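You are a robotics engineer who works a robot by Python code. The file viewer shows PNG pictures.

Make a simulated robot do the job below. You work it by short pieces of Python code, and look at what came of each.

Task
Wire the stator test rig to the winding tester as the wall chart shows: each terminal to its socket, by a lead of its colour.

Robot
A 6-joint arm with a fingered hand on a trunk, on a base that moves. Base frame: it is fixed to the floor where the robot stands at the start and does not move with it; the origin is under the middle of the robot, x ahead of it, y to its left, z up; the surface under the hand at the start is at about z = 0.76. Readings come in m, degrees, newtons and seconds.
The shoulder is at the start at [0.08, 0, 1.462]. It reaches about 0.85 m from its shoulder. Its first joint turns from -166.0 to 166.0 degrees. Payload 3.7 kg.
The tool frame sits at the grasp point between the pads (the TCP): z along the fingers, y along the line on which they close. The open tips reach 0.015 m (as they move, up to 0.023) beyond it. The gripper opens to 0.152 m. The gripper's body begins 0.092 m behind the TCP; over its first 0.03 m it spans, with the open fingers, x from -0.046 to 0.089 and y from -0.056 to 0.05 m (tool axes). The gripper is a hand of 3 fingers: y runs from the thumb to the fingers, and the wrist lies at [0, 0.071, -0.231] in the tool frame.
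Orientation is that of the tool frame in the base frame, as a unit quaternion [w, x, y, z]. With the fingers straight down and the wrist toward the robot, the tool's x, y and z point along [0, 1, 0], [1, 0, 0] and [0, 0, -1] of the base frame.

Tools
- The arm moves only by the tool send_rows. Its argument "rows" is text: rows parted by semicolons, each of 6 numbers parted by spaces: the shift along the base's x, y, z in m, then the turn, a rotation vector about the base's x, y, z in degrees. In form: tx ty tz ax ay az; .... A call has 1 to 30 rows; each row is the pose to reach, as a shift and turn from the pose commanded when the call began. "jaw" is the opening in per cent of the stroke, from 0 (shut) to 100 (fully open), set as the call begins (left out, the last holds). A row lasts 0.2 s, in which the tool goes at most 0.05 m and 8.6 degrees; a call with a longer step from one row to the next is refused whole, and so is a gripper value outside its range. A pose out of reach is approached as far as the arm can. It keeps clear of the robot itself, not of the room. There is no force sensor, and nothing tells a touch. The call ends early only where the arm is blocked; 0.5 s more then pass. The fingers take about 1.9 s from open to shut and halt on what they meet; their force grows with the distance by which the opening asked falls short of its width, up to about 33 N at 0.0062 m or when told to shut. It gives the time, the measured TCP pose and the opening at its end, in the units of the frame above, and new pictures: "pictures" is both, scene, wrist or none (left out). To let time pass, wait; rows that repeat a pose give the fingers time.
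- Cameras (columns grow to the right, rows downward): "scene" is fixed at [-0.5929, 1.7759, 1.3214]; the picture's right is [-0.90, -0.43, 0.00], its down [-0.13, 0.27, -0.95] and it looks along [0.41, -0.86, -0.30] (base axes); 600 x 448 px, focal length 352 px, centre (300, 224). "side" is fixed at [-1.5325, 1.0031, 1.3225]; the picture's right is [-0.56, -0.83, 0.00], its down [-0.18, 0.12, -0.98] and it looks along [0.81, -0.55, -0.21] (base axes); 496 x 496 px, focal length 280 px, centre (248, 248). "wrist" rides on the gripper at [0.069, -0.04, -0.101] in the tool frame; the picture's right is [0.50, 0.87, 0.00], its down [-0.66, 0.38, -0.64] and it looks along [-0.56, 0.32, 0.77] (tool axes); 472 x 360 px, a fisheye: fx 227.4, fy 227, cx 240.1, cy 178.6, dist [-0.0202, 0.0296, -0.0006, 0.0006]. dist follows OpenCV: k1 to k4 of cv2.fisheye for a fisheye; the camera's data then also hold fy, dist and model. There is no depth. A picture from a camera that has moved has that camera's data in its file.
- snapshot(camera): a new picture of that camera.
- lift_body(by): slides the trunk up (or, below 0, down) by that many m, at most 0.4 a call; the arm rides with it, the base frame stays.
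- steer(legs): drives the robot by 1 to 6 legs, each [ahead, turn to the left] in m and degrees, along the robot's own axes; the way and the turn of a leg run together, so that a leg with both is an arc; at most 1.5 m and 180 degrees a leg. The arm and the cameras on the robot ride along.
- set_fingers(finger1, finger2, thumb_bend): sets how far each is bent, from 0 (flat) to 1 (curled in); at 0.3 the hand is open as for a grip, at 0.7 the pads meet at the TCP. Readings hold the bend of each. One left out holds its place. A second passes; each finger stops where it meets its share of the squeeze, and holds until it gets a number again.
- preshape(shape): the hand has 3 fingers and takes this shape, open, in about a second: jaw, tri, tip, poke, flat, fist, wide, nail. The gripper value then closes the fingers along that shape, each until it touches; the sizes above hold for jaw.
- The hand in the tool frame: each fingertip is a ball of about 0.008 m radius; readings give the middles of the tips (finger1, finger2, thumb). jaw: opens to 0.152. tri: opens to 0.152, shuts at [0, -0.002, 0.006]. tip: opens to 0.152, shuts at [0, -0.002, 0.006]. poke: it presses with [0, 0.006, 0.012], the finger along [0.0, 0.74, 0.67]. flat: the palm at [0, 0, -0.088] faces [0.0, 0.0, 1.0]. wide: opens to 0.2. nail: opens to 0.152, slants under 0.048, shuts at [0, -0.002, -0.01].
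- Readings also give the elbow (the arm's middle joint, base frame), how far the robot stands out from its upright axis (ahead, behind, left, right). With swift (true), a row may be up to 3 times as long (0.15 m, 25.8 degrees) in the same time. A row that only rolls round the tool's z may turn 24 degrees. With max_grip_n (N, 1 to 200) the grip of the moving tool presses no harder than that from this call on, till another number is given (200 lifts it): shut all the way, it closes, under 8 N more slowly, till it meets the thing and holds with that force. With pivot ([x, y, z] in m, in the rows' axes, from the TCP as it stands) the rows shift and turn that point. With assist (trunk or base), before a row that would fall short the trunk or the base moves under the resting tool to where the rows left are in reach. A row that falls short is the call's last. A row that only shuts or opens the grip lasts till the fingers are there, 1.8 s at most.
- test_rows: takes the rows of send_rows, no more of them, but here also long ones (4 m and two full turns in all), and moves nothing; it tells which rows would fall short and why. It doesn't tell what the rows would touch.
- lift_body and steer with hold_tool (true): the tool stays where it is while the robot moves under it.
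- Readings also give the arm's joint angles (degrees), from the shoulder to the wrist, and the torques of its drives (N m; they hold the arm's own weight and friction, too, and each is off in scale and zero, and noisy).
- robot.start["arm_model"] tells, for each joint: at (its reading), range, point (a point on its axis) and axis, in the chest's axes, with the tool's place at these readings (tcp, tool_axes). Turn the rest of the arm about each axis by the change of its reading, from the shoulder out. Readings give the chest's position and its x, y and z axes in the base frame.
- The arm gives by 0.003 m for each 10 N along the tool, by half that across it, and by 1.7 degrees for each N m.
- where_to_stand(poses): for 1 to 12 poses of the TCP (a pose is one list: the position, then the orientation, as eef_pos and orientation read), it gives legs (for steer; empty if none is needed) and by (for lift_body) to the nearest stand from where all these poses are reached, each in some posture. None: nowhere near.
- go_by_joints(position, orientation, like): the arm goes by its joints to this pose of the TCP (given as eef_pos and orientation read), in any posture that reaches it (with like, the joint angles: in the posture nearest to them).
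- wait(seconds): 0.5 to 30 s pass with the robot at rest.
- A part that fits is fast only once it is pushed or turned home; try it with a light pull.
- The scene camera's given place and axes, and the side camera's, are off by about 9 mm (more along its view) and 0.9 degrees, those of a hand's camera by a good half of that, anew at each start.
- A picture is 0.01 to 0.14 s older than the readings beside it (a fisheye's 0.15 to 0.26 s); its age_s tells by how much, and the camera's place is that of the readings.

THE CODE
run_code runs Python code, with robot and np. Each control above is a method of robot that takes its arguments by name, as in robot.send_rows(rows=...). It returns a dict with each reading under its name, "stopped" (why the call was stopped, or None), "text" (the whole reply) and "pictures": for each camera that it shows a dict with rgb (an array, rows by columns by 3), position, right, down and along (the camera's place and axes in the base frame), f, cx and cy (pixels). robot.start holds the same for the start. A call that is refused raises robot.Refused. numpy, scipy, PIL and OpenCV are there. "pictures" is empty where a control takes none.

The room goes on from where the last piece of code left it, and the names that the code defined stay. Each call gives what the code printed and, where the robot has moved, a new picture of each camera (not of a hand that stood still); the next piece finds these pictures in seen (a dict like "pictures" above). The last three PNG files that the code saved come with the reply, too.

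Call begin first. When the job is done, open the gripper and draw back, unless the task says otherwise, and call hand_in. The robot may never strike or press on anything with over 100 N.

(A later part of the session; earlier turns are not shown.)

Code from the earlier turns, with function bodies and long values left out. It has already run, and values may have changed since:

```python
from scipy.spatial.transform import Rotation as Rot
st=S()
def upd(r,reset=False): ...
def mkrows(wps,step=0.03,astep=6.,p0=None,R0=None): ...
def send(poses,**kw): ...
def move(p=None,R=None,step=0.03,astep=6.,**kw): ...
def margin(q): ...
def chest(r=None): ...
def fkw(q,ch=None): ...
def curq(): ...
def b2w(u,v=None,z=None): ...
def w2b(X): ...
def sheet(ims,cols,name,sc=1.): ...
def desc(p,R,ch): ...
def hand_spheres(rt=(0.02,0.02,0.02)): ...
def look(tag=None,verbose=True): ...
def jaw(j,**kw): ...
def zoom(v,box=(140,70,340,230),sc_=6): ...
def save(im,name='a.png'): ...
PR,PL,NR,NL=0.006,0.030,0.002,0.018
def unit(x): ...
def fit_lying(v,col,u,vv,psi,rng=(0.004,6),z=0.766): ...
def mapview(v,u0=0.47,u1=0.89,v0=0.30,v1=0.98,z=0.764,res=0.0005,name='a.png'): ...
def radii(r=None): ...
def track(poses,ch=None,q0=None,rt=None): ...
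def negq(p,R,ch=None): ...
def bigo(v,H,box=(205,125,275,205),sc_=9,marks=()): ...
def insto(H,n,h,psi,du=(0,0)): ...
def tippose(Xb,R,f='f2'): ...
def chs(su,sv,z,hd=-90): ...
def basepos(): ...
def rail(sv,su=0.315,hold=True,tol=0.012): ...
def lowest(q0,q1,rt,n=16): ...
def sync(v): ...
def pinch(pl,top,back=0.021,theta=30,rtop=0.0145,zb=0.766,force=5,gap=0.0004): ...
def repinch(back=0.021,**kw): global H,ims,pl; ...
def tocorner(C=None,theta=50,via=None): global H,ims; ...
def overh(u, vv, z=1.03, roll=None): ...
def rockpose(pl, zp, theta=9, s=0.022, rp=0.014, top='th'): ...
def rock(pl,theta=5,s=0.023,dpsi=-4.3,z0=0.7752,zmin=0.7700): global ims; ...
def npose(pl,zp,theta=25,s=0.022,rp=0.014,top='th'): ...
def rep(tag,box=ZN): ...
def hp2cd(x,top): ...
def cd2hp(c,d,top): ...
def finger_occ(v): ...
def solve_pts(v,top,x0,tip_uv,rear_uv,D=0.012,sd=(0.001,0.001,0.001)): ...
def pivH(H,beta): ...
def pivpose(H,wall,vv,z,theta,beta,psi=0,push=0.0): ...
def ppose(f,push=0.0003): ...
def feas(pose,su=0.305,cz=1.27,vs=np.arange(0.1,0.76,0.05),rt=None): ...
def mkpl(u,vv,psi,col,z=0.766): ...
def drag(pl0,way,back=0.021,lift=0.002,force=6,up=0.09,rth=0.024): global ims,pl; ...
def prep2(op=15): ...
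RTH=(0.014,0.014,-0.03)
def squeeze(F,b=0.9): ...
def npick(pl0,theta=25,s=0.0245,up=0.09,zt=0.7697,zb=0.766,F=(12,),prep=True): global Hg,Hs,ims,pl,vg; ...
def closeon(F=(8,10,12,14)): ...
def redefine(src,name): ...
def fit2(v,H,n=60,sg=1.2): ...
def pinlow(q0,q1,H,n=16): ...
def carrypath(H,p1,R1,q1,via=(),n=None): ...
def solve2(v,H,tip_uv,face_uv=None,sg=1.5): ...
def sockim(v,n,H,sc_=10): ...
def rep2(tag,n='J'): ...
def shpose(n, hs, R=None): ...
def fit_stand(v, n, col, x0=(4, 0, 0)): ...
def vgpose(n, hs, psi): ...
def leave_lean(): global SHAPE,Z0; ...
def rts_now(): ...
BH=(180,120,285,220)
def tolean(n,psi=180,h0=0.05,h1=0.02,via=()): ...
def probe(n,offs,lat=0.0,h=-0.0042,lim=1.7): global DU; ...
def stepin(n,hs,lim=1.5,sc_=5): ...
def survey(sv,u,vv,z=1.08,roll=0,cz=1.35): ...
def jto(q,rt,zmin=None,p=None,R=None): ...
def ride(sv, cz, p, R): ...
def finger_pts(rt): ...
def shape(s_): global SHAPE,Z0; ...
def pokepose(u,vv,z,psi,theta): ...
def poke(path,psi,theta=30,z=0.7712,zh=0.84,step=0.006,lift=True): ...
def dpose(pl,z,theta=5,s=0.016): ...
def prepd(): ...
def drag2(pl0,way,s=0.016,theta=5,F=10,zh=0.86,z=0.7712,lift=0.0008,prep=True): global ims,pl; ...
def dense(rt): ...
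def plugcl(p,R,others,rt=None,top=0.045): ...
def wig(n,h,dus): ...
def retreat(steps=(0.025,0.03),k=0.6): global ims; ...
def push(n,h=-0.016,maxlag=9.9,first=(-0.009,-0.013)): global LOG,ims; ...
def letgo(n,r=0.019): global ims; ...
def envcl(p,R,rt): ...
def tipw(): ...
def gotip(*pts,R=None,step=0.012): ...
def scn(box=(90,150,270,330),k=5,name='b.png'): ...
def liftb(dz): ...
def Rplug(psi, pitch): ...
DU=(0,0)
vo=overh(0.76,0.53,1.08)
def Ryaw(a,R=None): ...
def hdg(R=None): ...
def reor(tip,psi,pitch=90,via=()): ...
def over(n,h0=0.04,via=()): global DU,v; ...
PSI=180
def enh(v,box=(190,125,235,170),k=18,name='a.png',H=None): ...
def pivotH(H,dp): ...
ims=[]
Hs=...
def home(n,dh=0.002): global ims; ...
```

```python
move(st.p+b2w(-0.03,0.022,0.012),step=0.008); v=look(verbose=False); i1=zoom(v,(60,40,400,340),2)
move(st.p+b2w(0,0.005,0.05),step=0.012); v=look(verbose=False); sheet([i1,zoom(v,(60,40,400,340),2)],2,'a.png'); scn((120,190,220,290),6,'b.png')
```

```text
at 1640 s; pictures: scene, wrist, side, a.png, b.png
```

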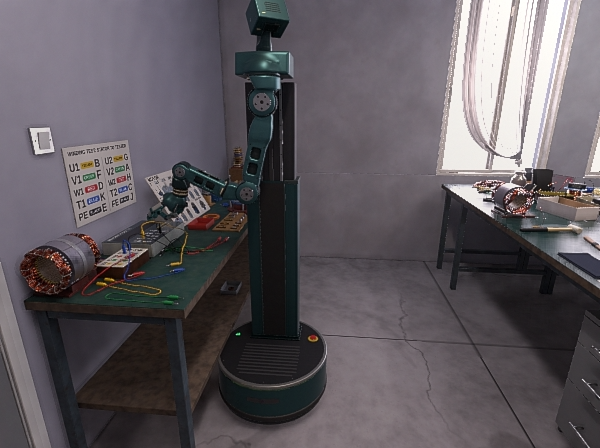

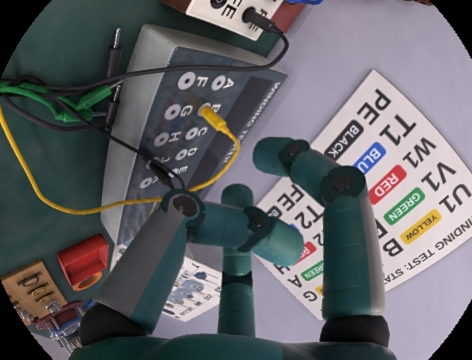

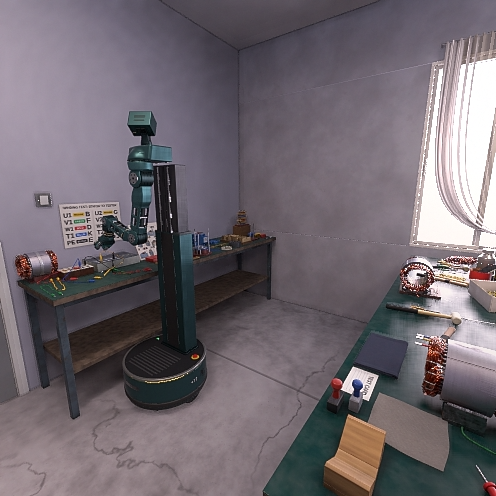

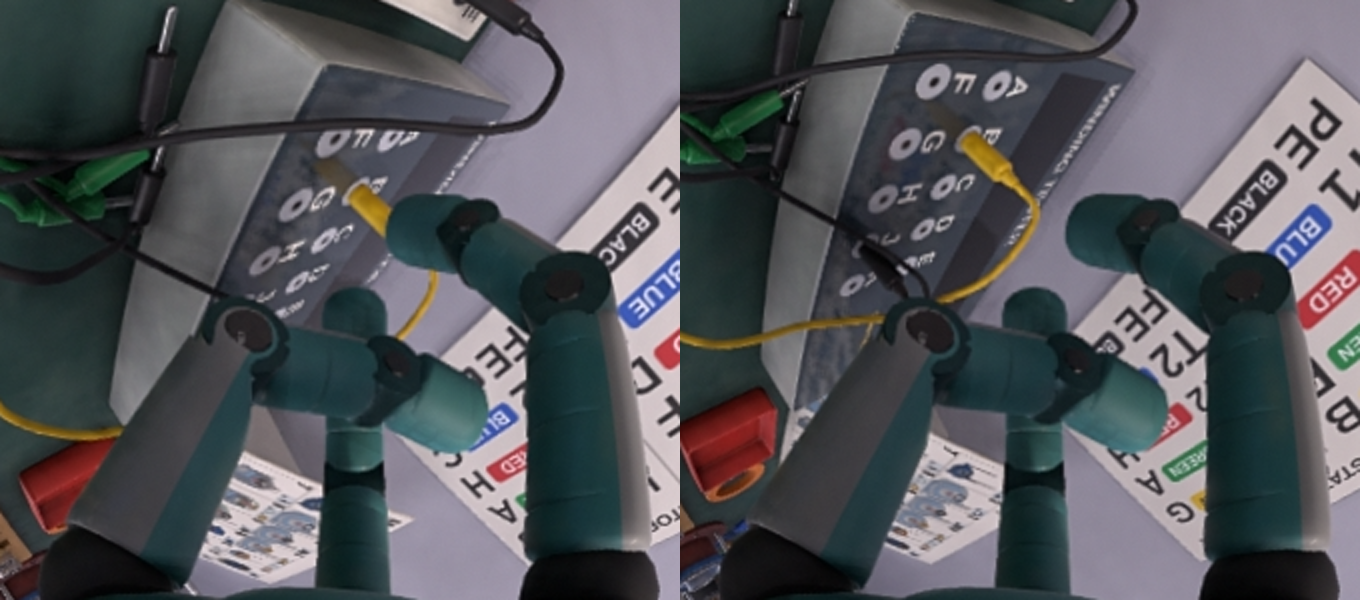

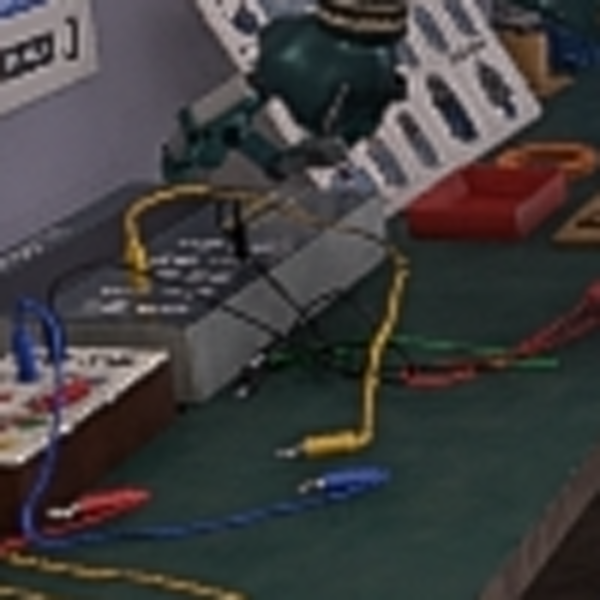

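```python
move(st.p+b2w(-0.02,0.02,0.04),step=0.015); shape('jaw'); jaw(100); vo=survey(0.68,0.72,0.76,1.10,0,1.37); mapview(vo,u0=0.49,u1=0.93,v0=0.56,v1=0.98,res=0.0004)
```

```text
Traceback (most recent call last):
  File "code216", line 1, in <module>
    move(st.p+b2w(-0.02,0.02,0.04),step=0.015); shape('jaw'); jaw(100); vo=survey(0.68,0.72,0.76,1.10,0,1.37); mapview(vo,u0=0.49,u1=0.93,v0=0.56,v1=0.98,res=0.0004)
                                                                           ~~~~~~^^^^^^^^^^^^^^^^^^^^^^^^^^^^
  File "code151", line 5, in survey
    p,R=campose([u,vv,z],roll); ride(sv,cz,p,R); v=look(); sync(v); return v
                                ~~~~^^^^^^^^^^^
AssertionError: {'margin': np.float64(-5.5), 'jump': np.float64(2.8), 'q': array([  79.,    8.,    0.,  123.,   -3., -120.,   10.]), 'cl': {}}
at 1643 s; pictures: scene, wrist, side
```

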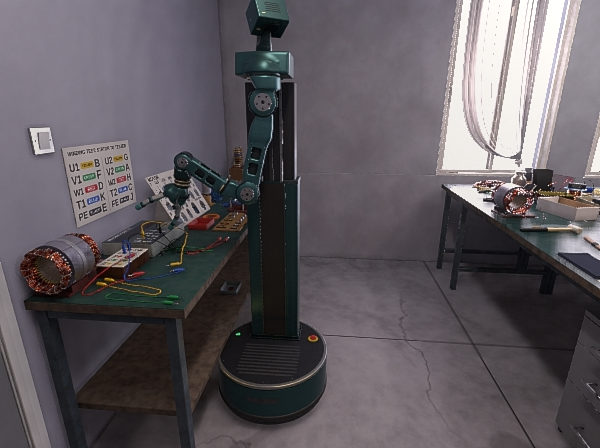

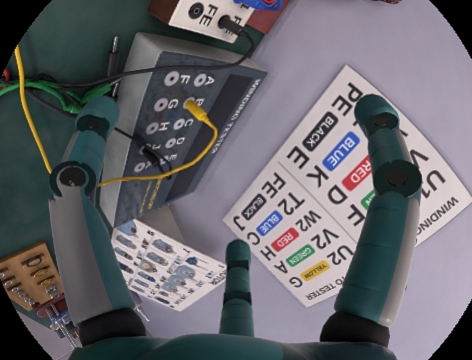

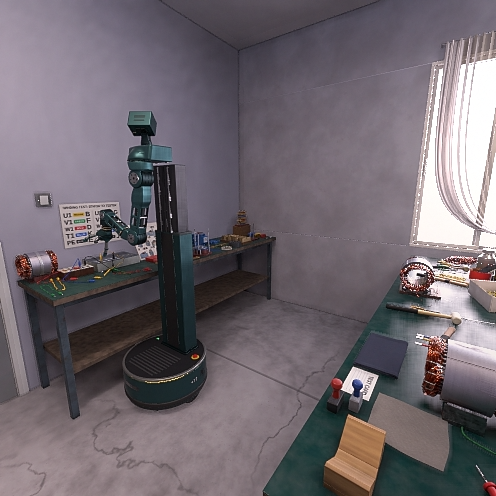

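```python
def rise(zmin=0.92):
    z=lowest(curq(),curq(),rts_now(),1)[0]
    if z>zmin-0.004: return
    ps=mkrows([(st.p+[0,0,zmin-z],st.R)],0.02); tr=track(ps)
    if tr and tr['margin']>2: send(ps); return
    dz=min(zmin-z,1.478-chest()[0][2])
    if dz>0.005: r=robot.lift_body(by=float(dz)); upd(r,True)
    if zmin-z-dz>0.01:
        ps=mkrows([(st.p+[0,0,zmin-z-dz],st.R)],0.02); tr=track(ps); assert tr and tr['margin']>1,tr; send(ps)
def ride(sv,cz,p,R):
    rt=rts_now(); rise(); b=basepos(); q1=negq(p,R,chs(0.31,sv,cz,90)); assert q1 is not None and margin(q1)>1.5,desc(p,R,chs(0.31,sv,cz,90))
    far=abs(b['sv']-sv)>0.015; dz=cz-chest()[0][2]
    if far or abs(q1[6]-curq()[6])>70 or abs(dz)>0.03:
        q0=curq(); qt=np.array([float(np.clip(q0[0],60,105)),-18,0,143,(q0[4]+q1[4])/4,-36,q0[6]]); jto(qt,rt)
        qt[6]=q1[6]; jto(qt,rt)
        if abs(dz)>0.005: r=robot.lift_body(by=float(dz)); upd(r,True)
        if far: rail(sv,hold=False)
    jto(negq(p,R),rt,p=p,R=R)
for cz in (1.27,1.32,1.37):
    print(cz,[round(((hand_spheres((0.084,)*3)[:,:3]@fkw(q)[1].T+fkw(q)[0])[:,2]-hand_spheres((0.084,)*3)[:,3]).min()+cz-chest()[0][2],3) for q in ([80,-18,0,143,0,-36,j] for j in (0,90,160))])
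```

```text
1.27 [np.float64(1.013), np.float64(0.971), np.float64(0.897)]
1.32 [np.float64(1.063), np.float64(1.021), np.float64(0.947)]
1.37 [np.float64(1.113), np.float64(1.071), np.float64(0.997)]
at 1643 s; pictures: none, as the robot has not moved
```

```python
vo=survey(0.68,0.72,0.76,1.10,0,1.37); mapview(vo,u0=0.49,u1=0.93,v0=0.56,v1=0.98,res=0.0004)
```

```text
base {'u': 0.315, 'v': 0.601, 'hd': 90.5, 'su': 0.315, 'sv': 0.681, 'z': 1.371}
loc n=21 med px 0.03 true-cmd mm [ 0.8 -2.4  1.2] deg [-0.04 -0.13 -0.18] true-read [-0.9 -0.4  1.1]
at 1656 s; pictures: scene, wrist, side, a.png
```

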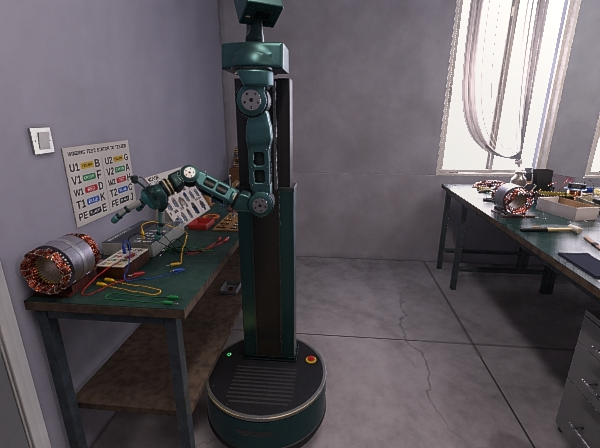

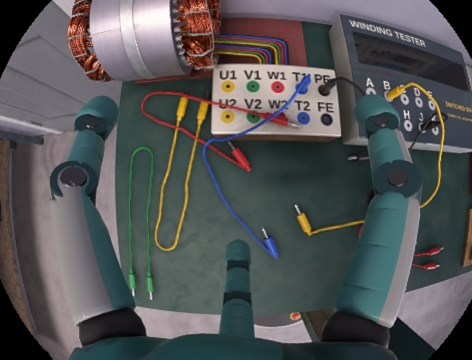

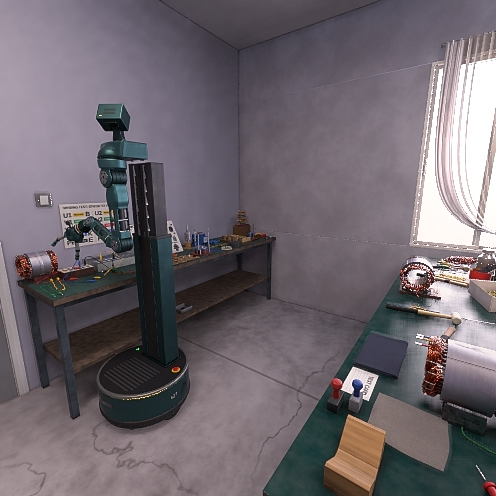

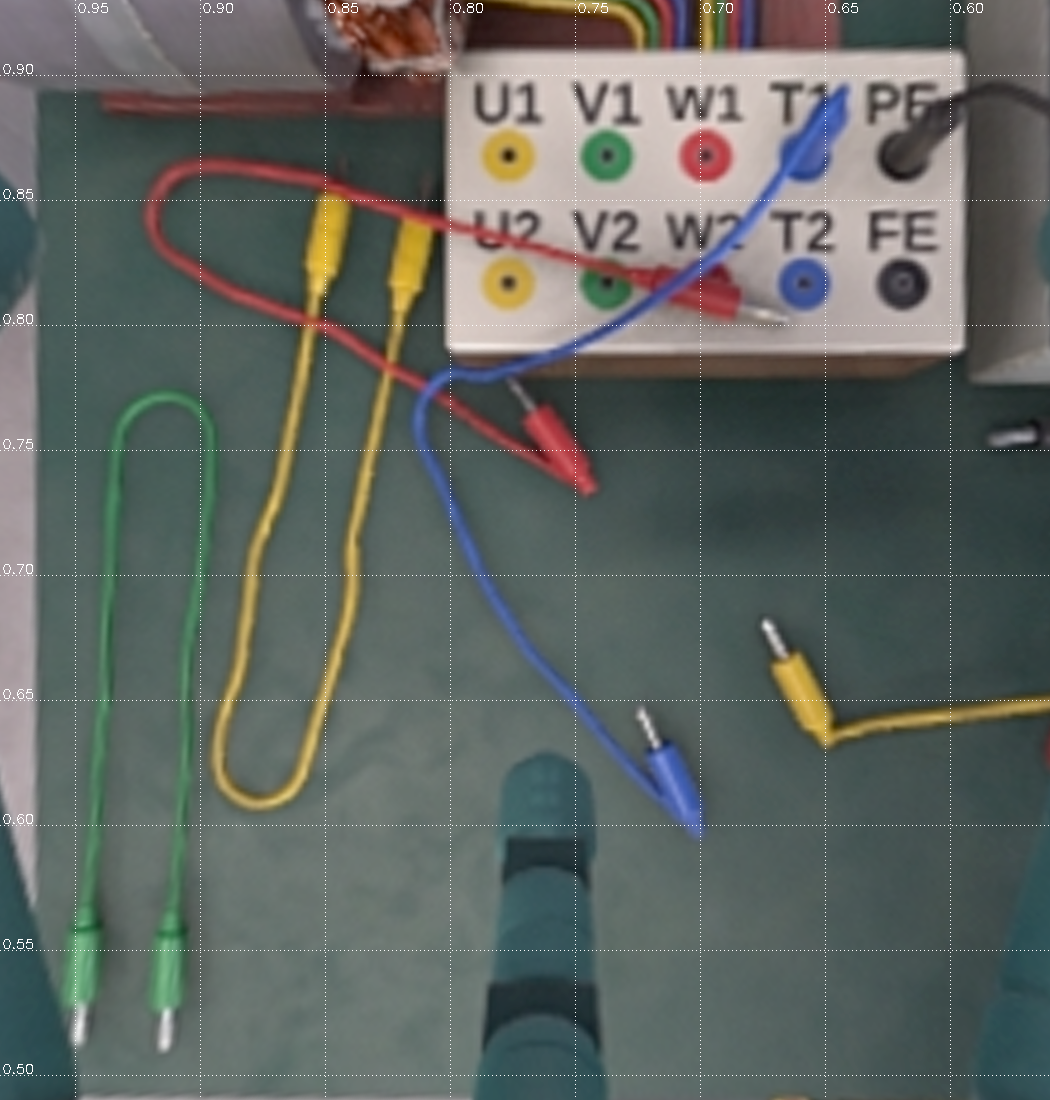

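```python
pl=fit_lying(vo,'yellow',0.667,0.665,29,rng=(0.006,10)); print(pl['b'],pl['psi'],pl['score'])
prep2(); ride(0.68,1.37,*npose(pl,0.92,30,0.0215)); npick(pl,30,s=0.0215,up=0.10); print(Hs['x'])
```

```text
[0.66665882 0.66670513 0.766     ] 27.539077566085854 37.80513000488281
{'margin': np.float64(34.5), 'jump': np.float64(4.0), 'q': array([118., -12.,   0.,  87.,  76., -53.,  86.]), 'cl': {'arm': (0.118, 'table'), 'fing': (0.001, 'table'), 'body': (0.064, 'table')}}
plug [0.6681 0.6672 0.766 ] 26.4 30 nf 0
offset [-0.3 -1.1 -0.3] plug [0.6684 0.6654 0.766 ] 27.3 31
lag 2.4 torque 0.6
 close 8 [(14.2, -7.4), (14.6, -7.9)]
on table [-3.6  0.9 22.4 59.8  5.4] 29
[(11.4, -0.5), (12.4, 0.3), (-29.3, -41.6)]
held [-9.7 -0.  28.5 52.1  2.8] 23 [(11.4, -0.5), (12.4, 0.3)]
[-9.73855344e+00 -1.34351243e-02  2.85048080e+01  5.21381435e+01
  2.80235499e+00]
at 1685 s; pictures: scene, wrist, side, b.png, a.png
```

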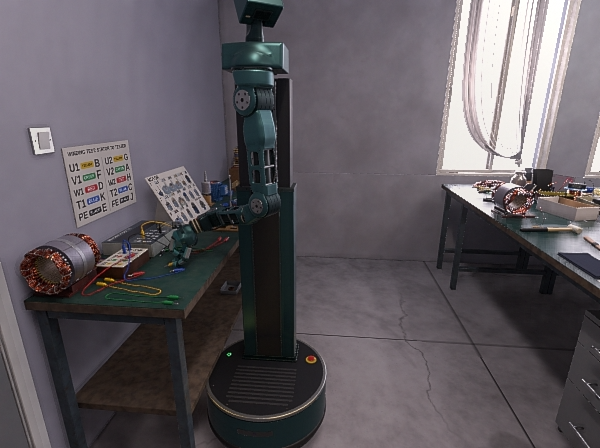

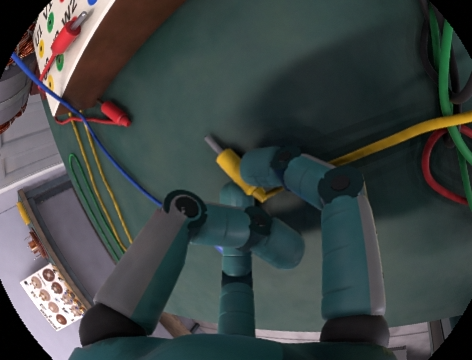

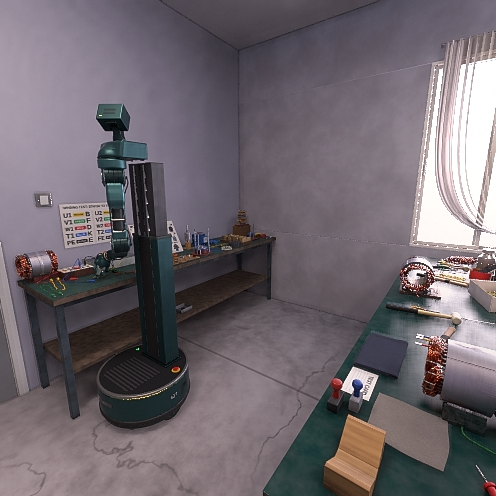

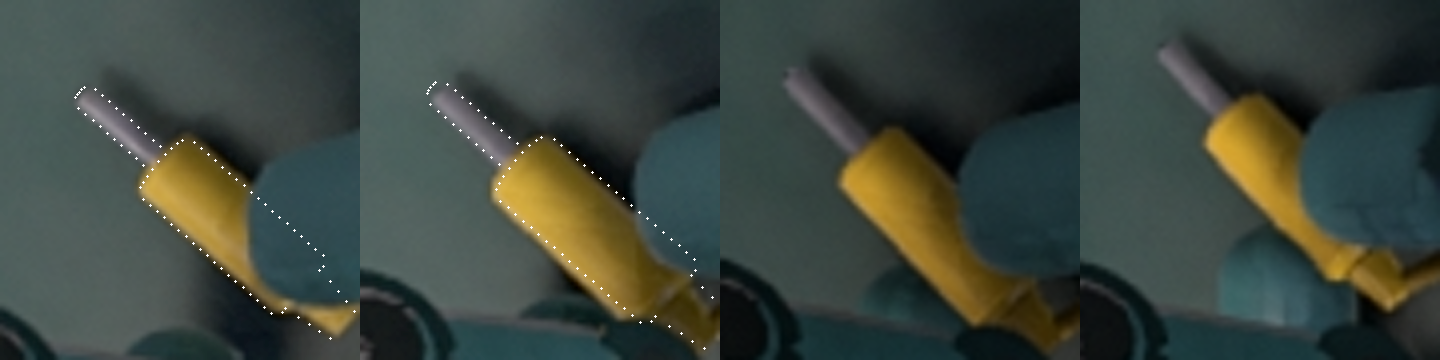

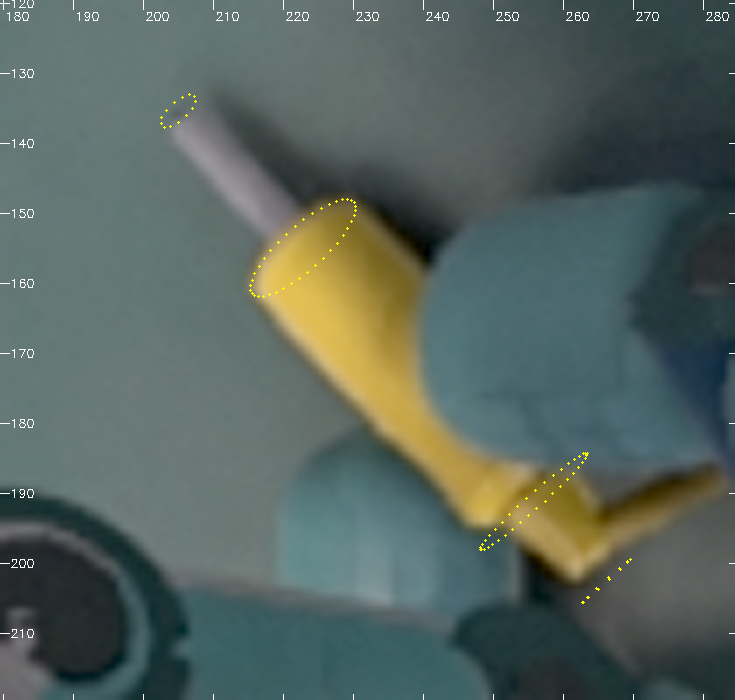

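```python
move(st.p+[0,0,0.04],step=0.008); liftb(1.478-chest()[0][2]); gotip((0.74,0.66,0.98))
for tip in ((0.80,0.66,0.98),(0.88,0.64,1.0),(0.94,0.66,0.98),(0.94,0.68,0.92),(0.88,0.73,0.90),(0.8475,0.774,0.85)):
    print(tip,[desc(b2w(*tip)-Rplug(psi,pi_)@Hs['tip'],Rplug(psi,pi_),chest()) for psi,pi_ in ((30,8),(60,30),(90,70),(130,90),(180,90))])
scn((100,170,220,290),6,'b.png')
```

```text
chest 1.476 [0.691 0.677 0.909] [(11.4, -0.5), (12.4, 0.3)]
[0.74 0.66 0.98] [116.  -6.   0. 108.  59. -62. 117.] [(11.9, -0.6), (12.4, 0.3)]
(0.8, 0.66, 0.98) ['62,-64,116 e93', '47,-93,110 e74', '8,-103,98 e62', '-12,-104,64 e85', '-3,-100,2 e104']
(0.88, 0.64, 1.0) ['62,-61,115 e76', '47,-84,101 e41', '-', '-12,-96,61 e64', '-2,-98,0 e87']
(0.94, 0.66, 0.98) ['67,-52,104 e53 | -112,52,-75 e53', '-', '-', '-', '-3,-86,2 e64']
(0.94, 0.68, 0.92) ['85,-45,79 e26 | -94,45,-100 e26', '-', '-', '-', '-4,-71,6 e48']
(0.88, 0.73, 0.9) ['74,-42,96 e56 | -105,42,-83 e56', '-', '-', '-', '-5,-76,13 e65']
(0.8475, 0.774, 0.85) ['88,-35,81 e49 | -91,35,-98 e49', '-', '-', '-', '-7,-67,21 e57']
at 1690 s; pictures: scene, wrist, side, b.png
```

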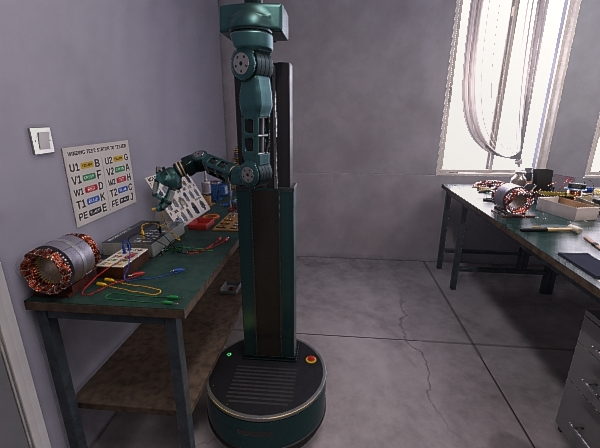

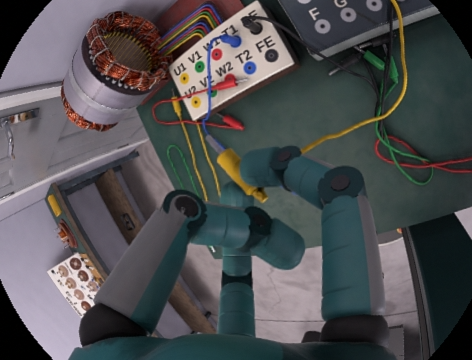

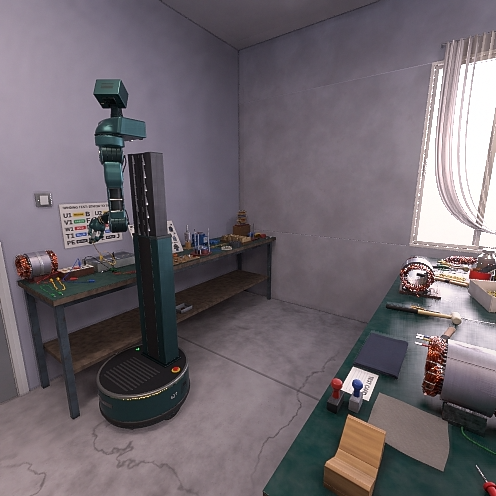

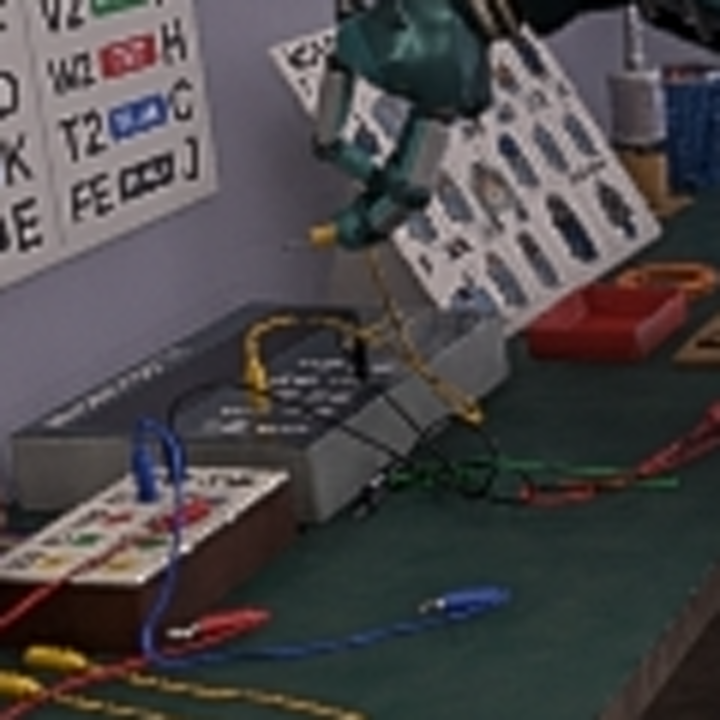

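```python
gotip((0.82,0.67,1.10),(0.93,0.66,1.19),step=0.01); scn((100,140,220,290),5,'a.png'); gotip((0.945,0.68,1.225),step=0.008); scn((100,140,220,290),5,'b.png')
```

```text
[0.93 0.66 1.19] [105.  35.   0.  97.  42. -73. 148.] [(11.9, -0.6), (12.4, 0.3)]
[0.945 0.68  1.225] [102.  39.   0.  97.  38. -75. 153.] [(11.9, -0.6), (12.4, 0.3)]
at 1699 s; pictures: scene, wrist, side, a.png, b.png
```

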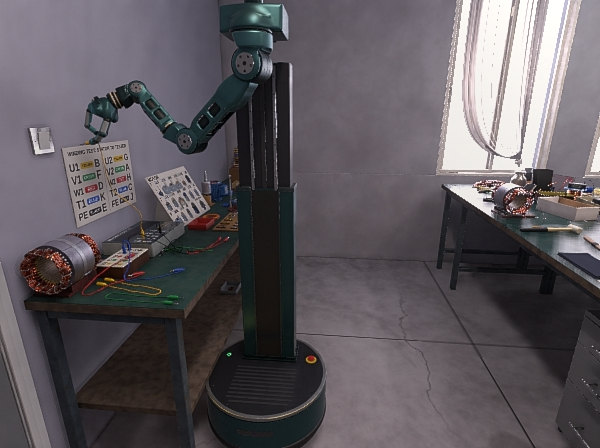

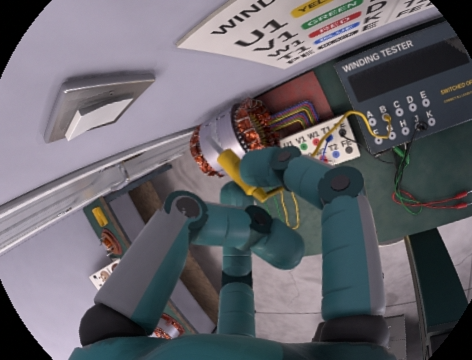

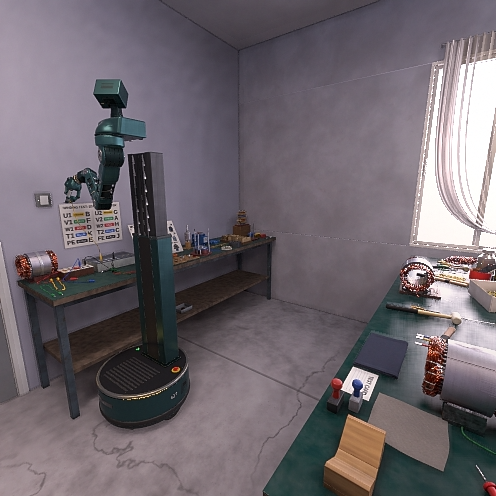

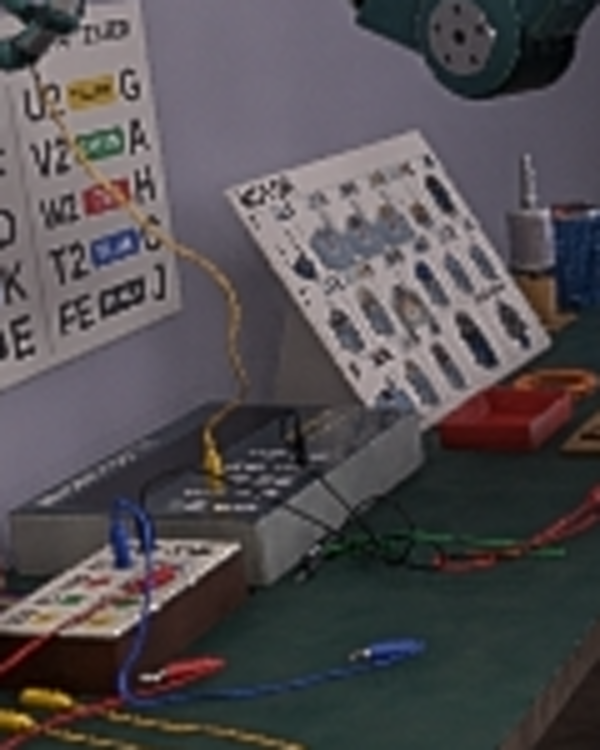

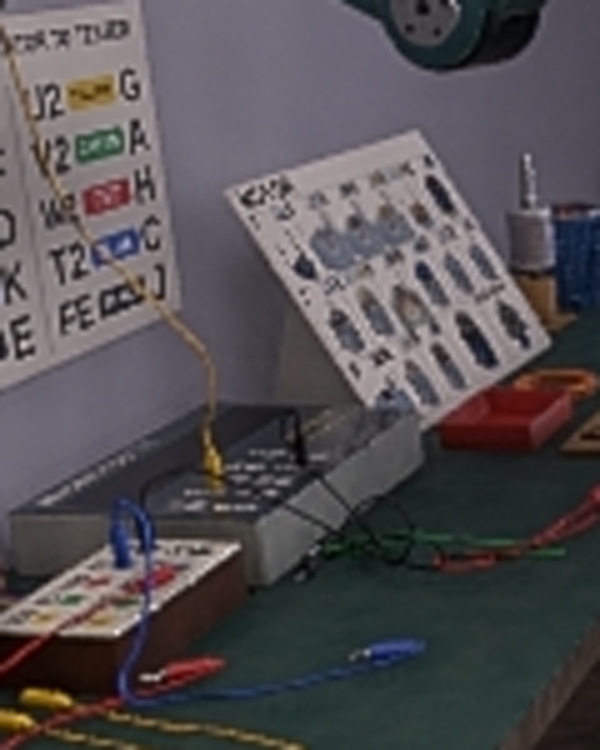

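```python
gotip((0.95,0.68,1.12),(0.95,0.69,1.02),step=0.01); scn((100,170,220,290),6,'b.png'); v=look(verbose=False); save(zoom(v,(240,20,460,200),4),'a.png')
```

```text
[0.95 0.69 1.02] [101.  28.   0.  71.  53. -47. 123.] [(11.9, -0.6), (12.4, 0.3)]
at 1705 s; pictures: scene, wrist, side, b.png, a.png
```

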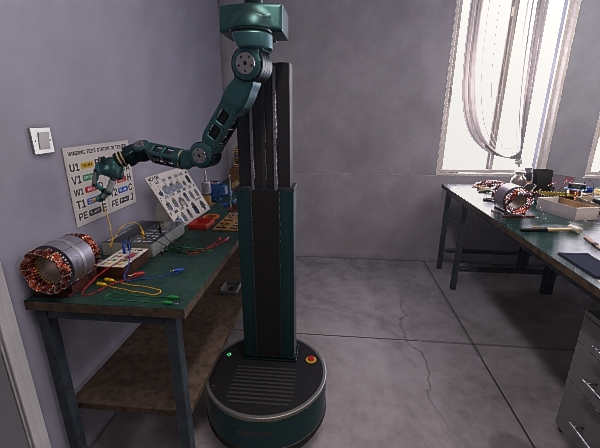

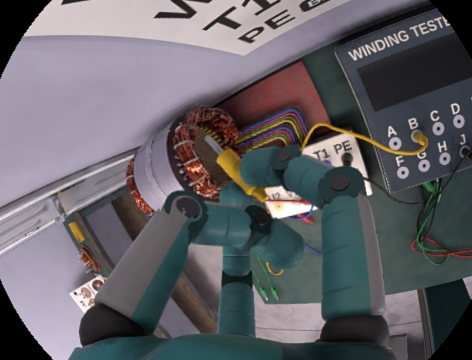

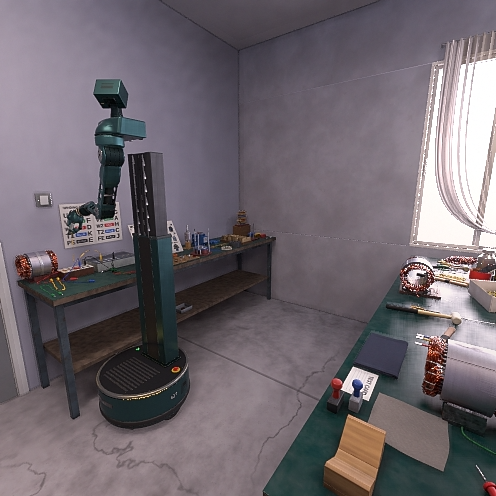

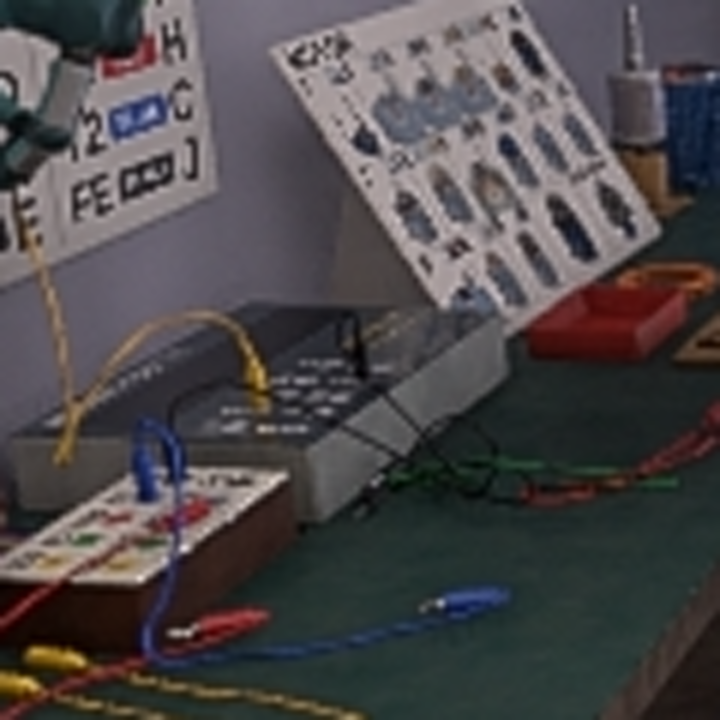

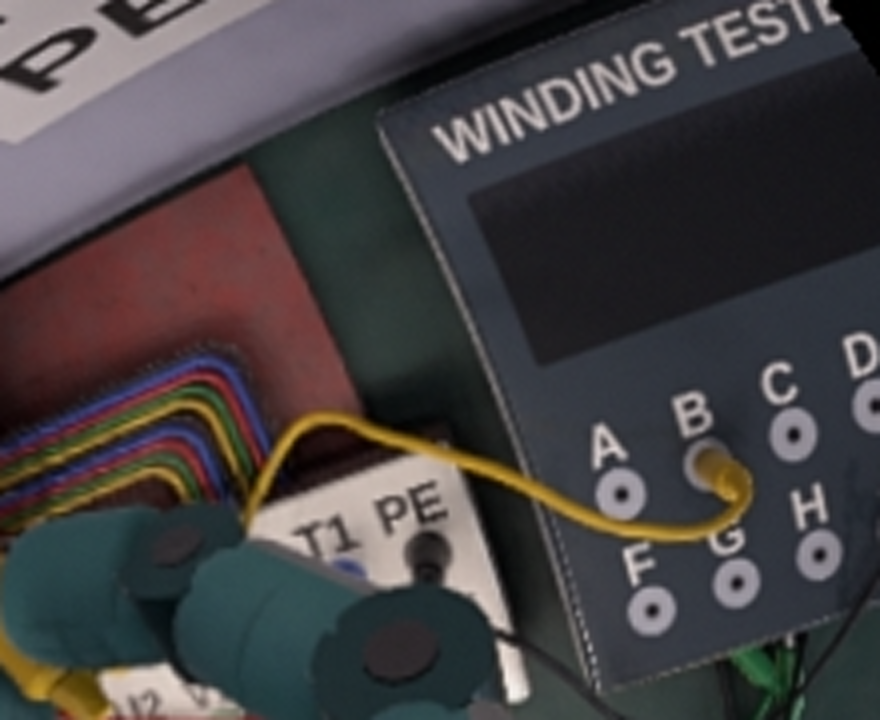

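```python
def carry2(H,p1,R1,q1,ch,q0,p0,R0,via=()):
    P=[p0+R0@H['tip']]+[b2w(np.array(x,float)) for x in via]+[p1+R1@H['tip']]
    L=np.r_[0,np.cumsum([np.linalg.norm(b-a) for a,b in zip(P,P[1:])])+1e-9]; ps=[]
    for f in np.arange(1,25)/24:
        R=fkw(q0+(q1-q0)*f)[1]; R=ch[1]@chest()[1].T@R; X=np.array([np.interp(f*L[-1],L,np.array(P)[:,k]) for k in range(3)]); ps.append((X-R@H['tip'],R))
    return ps
def trycz(tip,psi,czs=(1.30,1.34,1.38,1.42,1.476),via=(),start=None):
    R=Rplug(psi,90); p=b2w(*tip)-R@Hs['tip']; p0=st.p if start is None else b2w(*start)-st.R@Hs['tip']
    for cz in czs:
        ch=(chest()[0]*[1,1,0]+[0,0,cz],chest()[1]); q0=negq(p0,st.R,ch); q=negq(p,R,ch)
        if q is None or q0 is None: print(cz,'-'); continue
        tr=track(carry2(Hs,p,R,q,ch,q0,p0,st.R,via),ch,q0,RTH); print(cz,tr)
trycz((0.90,0.70,0.93),175,start=(0.92,0.68,0.98))
```

```text
1.3 -
1.34 {'margin': np.float64(6.2), 'jump': np.float64(6.1), 'q': array([  84.,   30.,    0.,   90.,   -6., -109.,   12.]), 'cl': {'arm': (0.189, 'wall'), 'fing': (0.076, 'stator'), 'body': (0.068, 'wall')}}
1.38 {'margin': np.float64(13.6), 'jump': np.float64(5.7), 'q': array([  84.,   28.,    0.,   85.,   -6., -101.,   13.]), 'cl': {'arm': (0.189, 'wall'), 'fing': (0.076, 'stator'), 'body': (0.067, 'wall')}}
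1.42 {'margin': np.float64(21.4), 'jump': np.float64(5.3), 'q': array([ 84.,  27.,   0.,  78.,  -6., -94.,  14.]), 'cl': {'arm': (0.189, 'wall'), 'fing': (0.076, 'stator'), 'body': (0.067, 'wall')}}
1.476 {'margin': np.float64(33.4), 'jump': np.float64(4.7), 'q': array([ 84.,  26.,   0.,  66.,  -6., -82.,  15.]), 'cl': {'arm': (0.189, 'wall'), 'fing': (0.076, 'stator'), 'body': (0.066, 'wall')}}
at 1705 s; pictures: none, as the robot has not moved
```

```python
gotip((0.92,0.68,1.035)); liftb(-0.056); reor((0.90,0.70,0.93),175); v=look(verbose=False); H2=fit2(v,Hs,n=60); save(bigo(v,H2,BH,6),'a.png'); scn((80,190,200,300),6,'b.png')
```

```text
[0.92  0.68  1.035] [103.  23.   0.  82.  50. -53. 128.] [(11.9, -0.6), (12.4, 0.3)]
chest 1.421 [0.92  0.677 0.982] [(11.9, -0.6), (12.4, 0.3)]
[0.9  0.7  0.93] [ 84.  27.   0.  78.  -6. -93.  14.] [(11.9, -0.6), (12.4, 0.3)]
held [-10.4  -0.   28.   54.7   2.9] 12 [(11.9, -0.6), (12.4, 0.3)]
at 1715 s; pictures: scene, wrist, side, a.png, b.png
```

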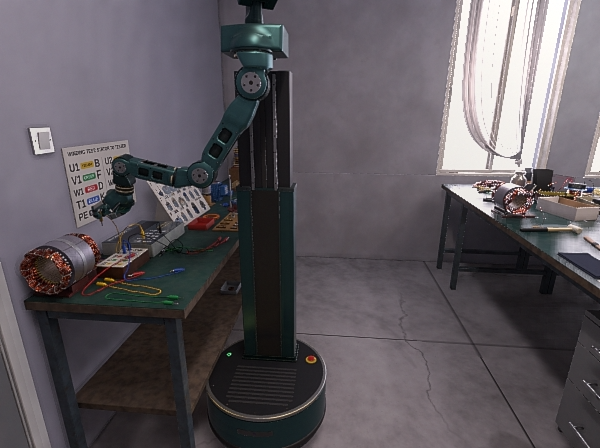

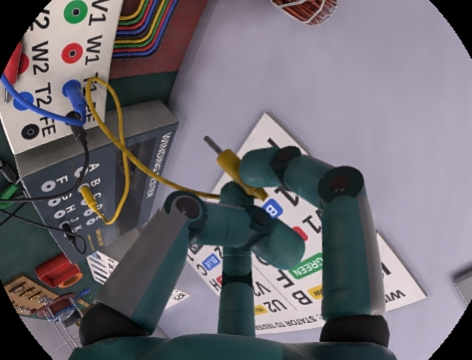

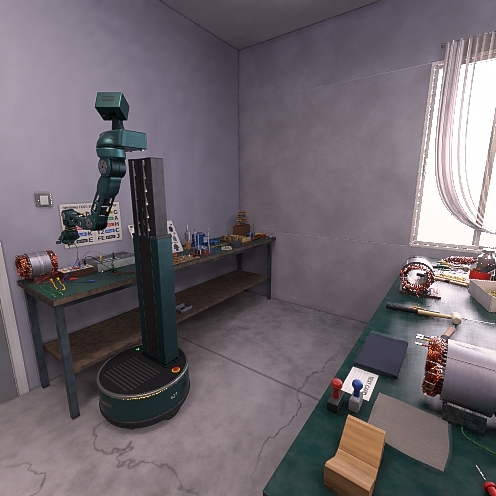

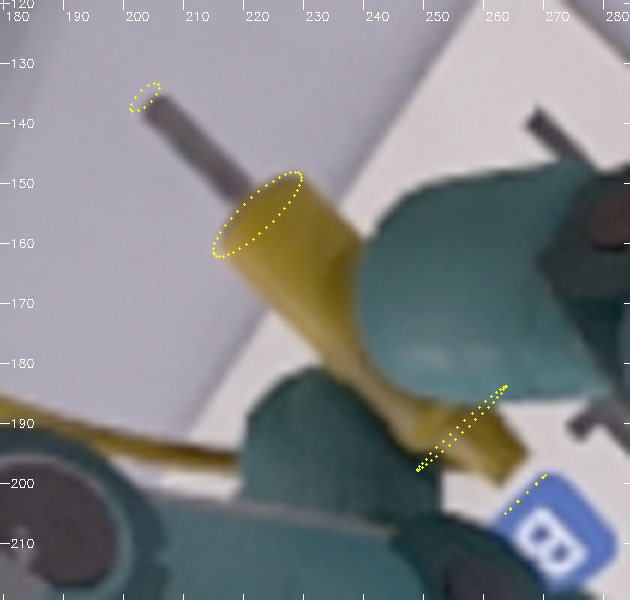

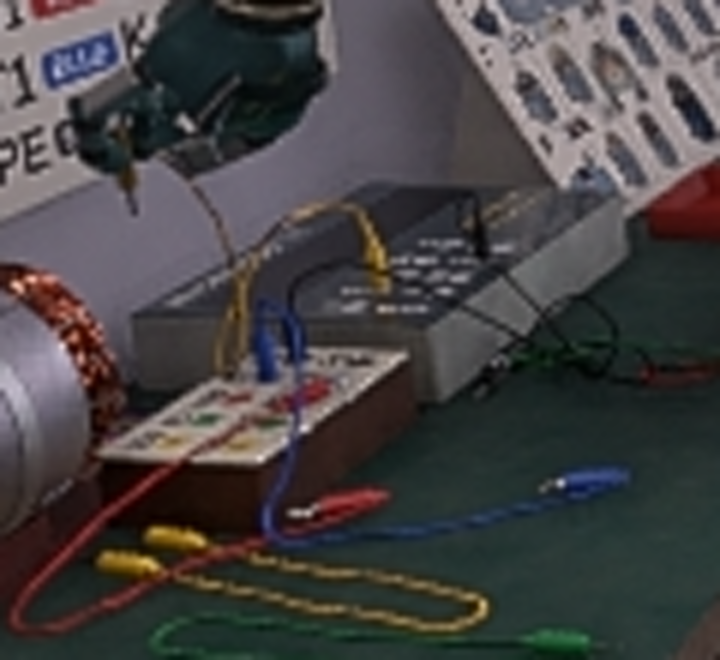

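```python
Hs=H2; PSI=184; print(envcl(*insto(Hs,'U1',-0.02,PSI),RTH),envcl(*insto(Hs,'U1',0.04,PSI),RTH)); over('U1',h0=0.05,via=[(0.865,0.735,0.89)]); scn((80,190,200,300),6,'b.png')
```

```text
{'rig': 1, 'stator': 12} {'stator': 20}
11 {'margin': np.float64(23.0), 'jump': np.float64(7.3), 'q': array([ 75.,  19.,   0.,  62.,  -7., -67.,  17.]), 'cl': {'arm': (0.167, 'stator'), 'fing': (0.012, 'stator'), 'body': (0.058, 'rig')}}
loc n=9 med px 0.08 true-cmd mm [-0.9  1.2 -0.3] deg [-0.06 -0.19  0.07] true-read [-0.6  0.8 -0.6]
[(11.9, -0.6), (12.4, 0.3), (-29.6, -41.2)]
loc n=7 med px 0.08 true-cmd mm [-0.   0.1  0.6] deg [ 0.08 -0.16  0.28] true-read [-0.9  0.5 -0.3]
at 1720 s; pictures: scene, wrist, side, a.png, b.png
```

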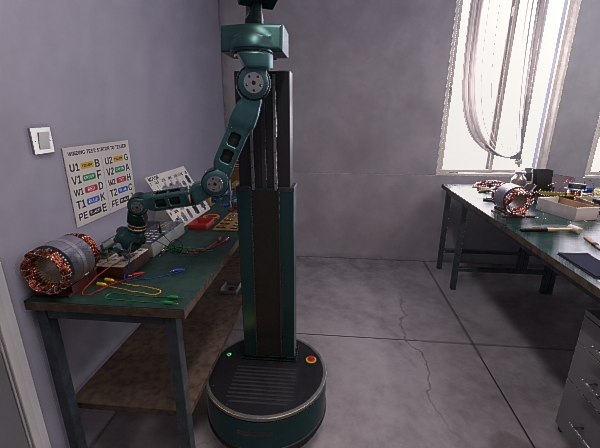

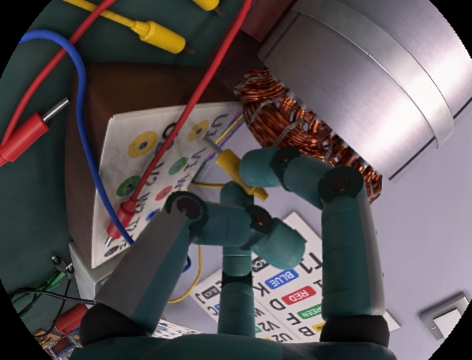

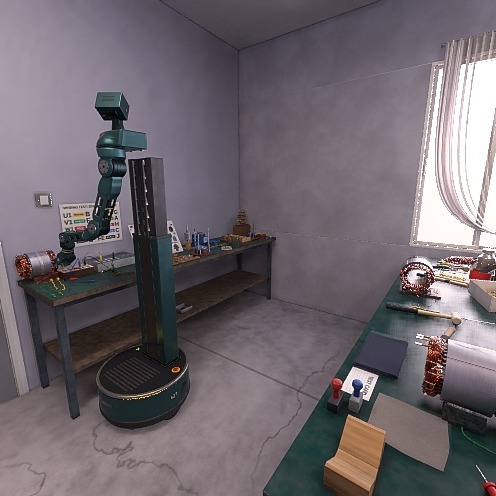

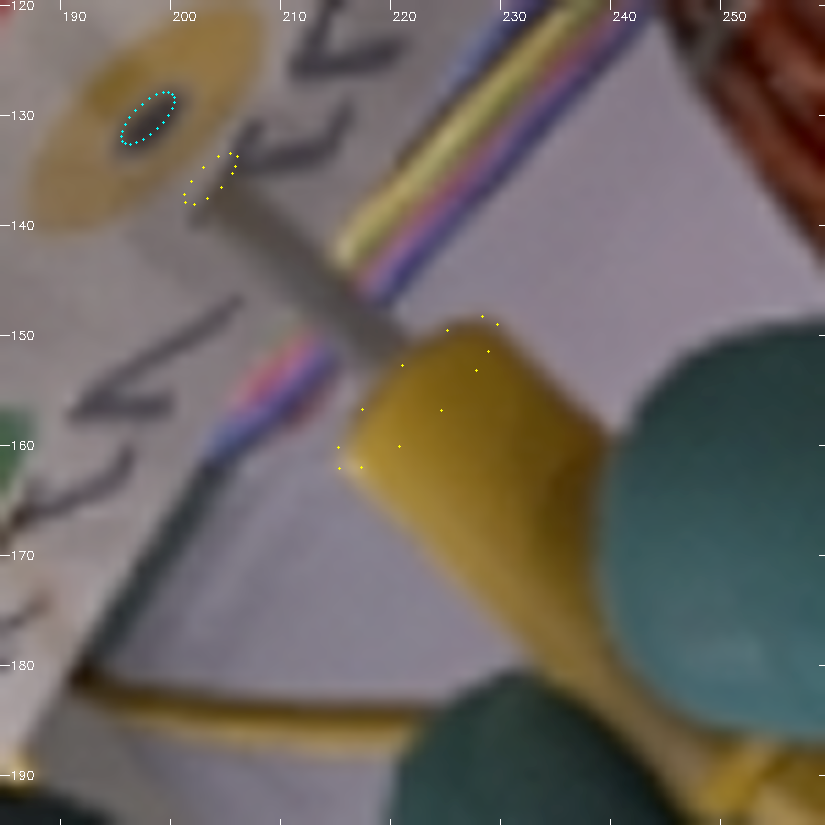

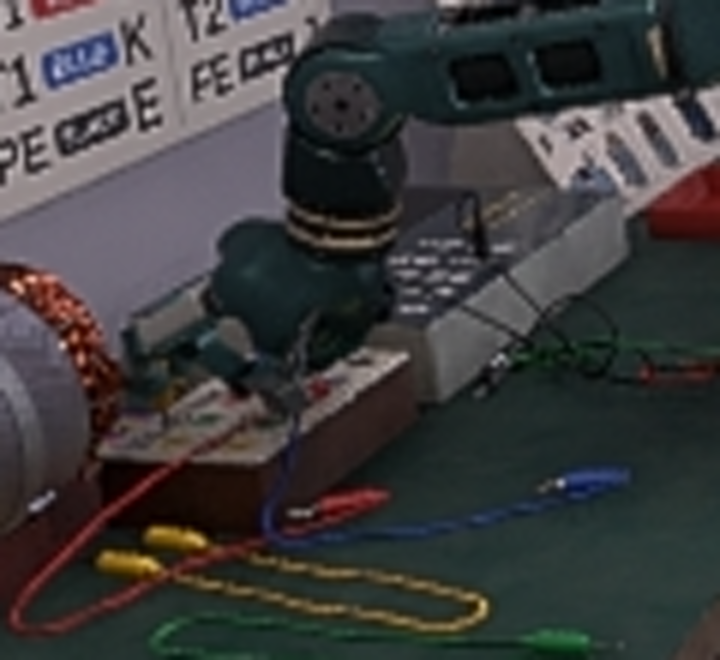

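```python
def enter(n,cl=4.0,offs=(0,1.1,-1.1,2.2,-2.2),lat=0.0):
    global ims,Hs,v
    v=probe(n,offs,lat); print('DU',DU); ims=[sockim(v,n,Hs,5)]
    if DU is None: sheet(ims,1,'a.png'); return False
    stepin(n,(-0.009,-0.012),4.5); box='tester' if len(n)==1 else 'rig'
    for i in range(5):
        if envcl(*insto(Hs,n,-0.020,PSI),RTH).get(box,30)>=cl: break
        Hs=pivotH(Hs,3.5); move(*insto(Hs,n,-0.012,PSI,DU),step=0.002,astep=1.5)
    if i: stepin(n,(-0.012,),9)
    print(Hs['x'].round(1),envcl(*insto(Hs,n,-0.020,PSI),RTH)); sheet(ims,4,'a.png'); return True
enter('U1',cl=6)
```

```text
off 0 [1.3 0.3 4. ] 3 6.73
off 1.1 [1.3 0.5 4.1] 3 6.74
off -1.1 [1.2 0.1 4. ] 4 6.6
off 2.2 [0.4 0.3 4.1] 3 7.15
off -2.2 [0.8 0.1 3.8] 4 6.46
DU None
at 1737 s; pictures: scene, wrist, side, a.png
```

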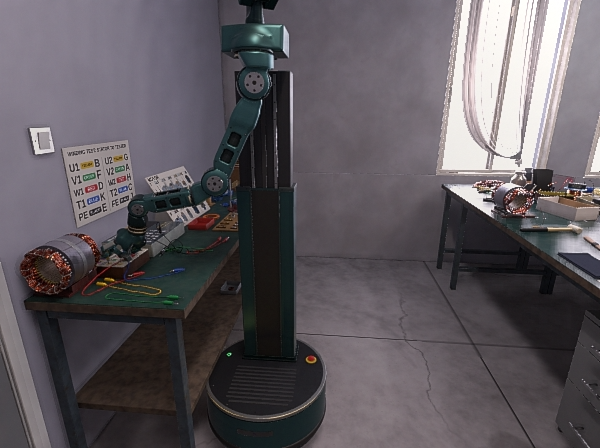

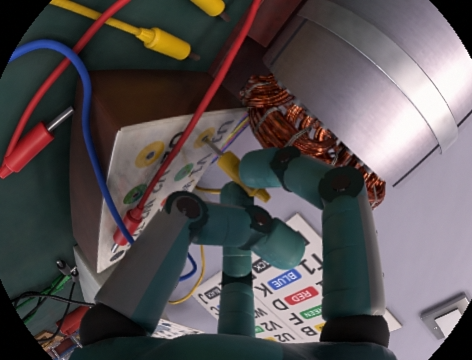

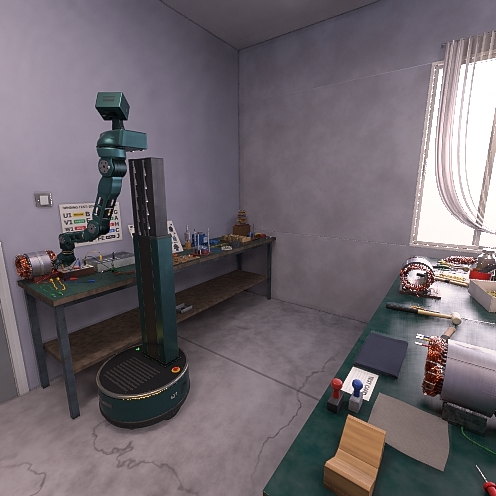

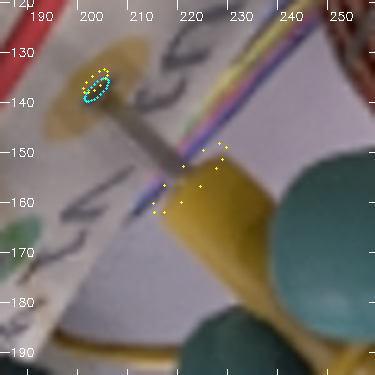

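```python
save(sockim(v,'U1',Hs,11),'b.png'); move(*insto(Hs,'U1',0.003,PSI),step=0.003); v=look(); save(sockim(v,'U1',Hs,11),'a.png'); print(radii())
```

```text
loc n=3 med px 0.07 true-cmd mm [ 0.2 -0.4 -0.9] deg [-0.01  0.25 -0.34] true-read [0.6 1.  0.6]
[(11.9, -0.6), (12.4, 0.3), (-29.6, -41.2)]
at 1738 s; pictures: scene, wrist, side, b.png, a.png
```

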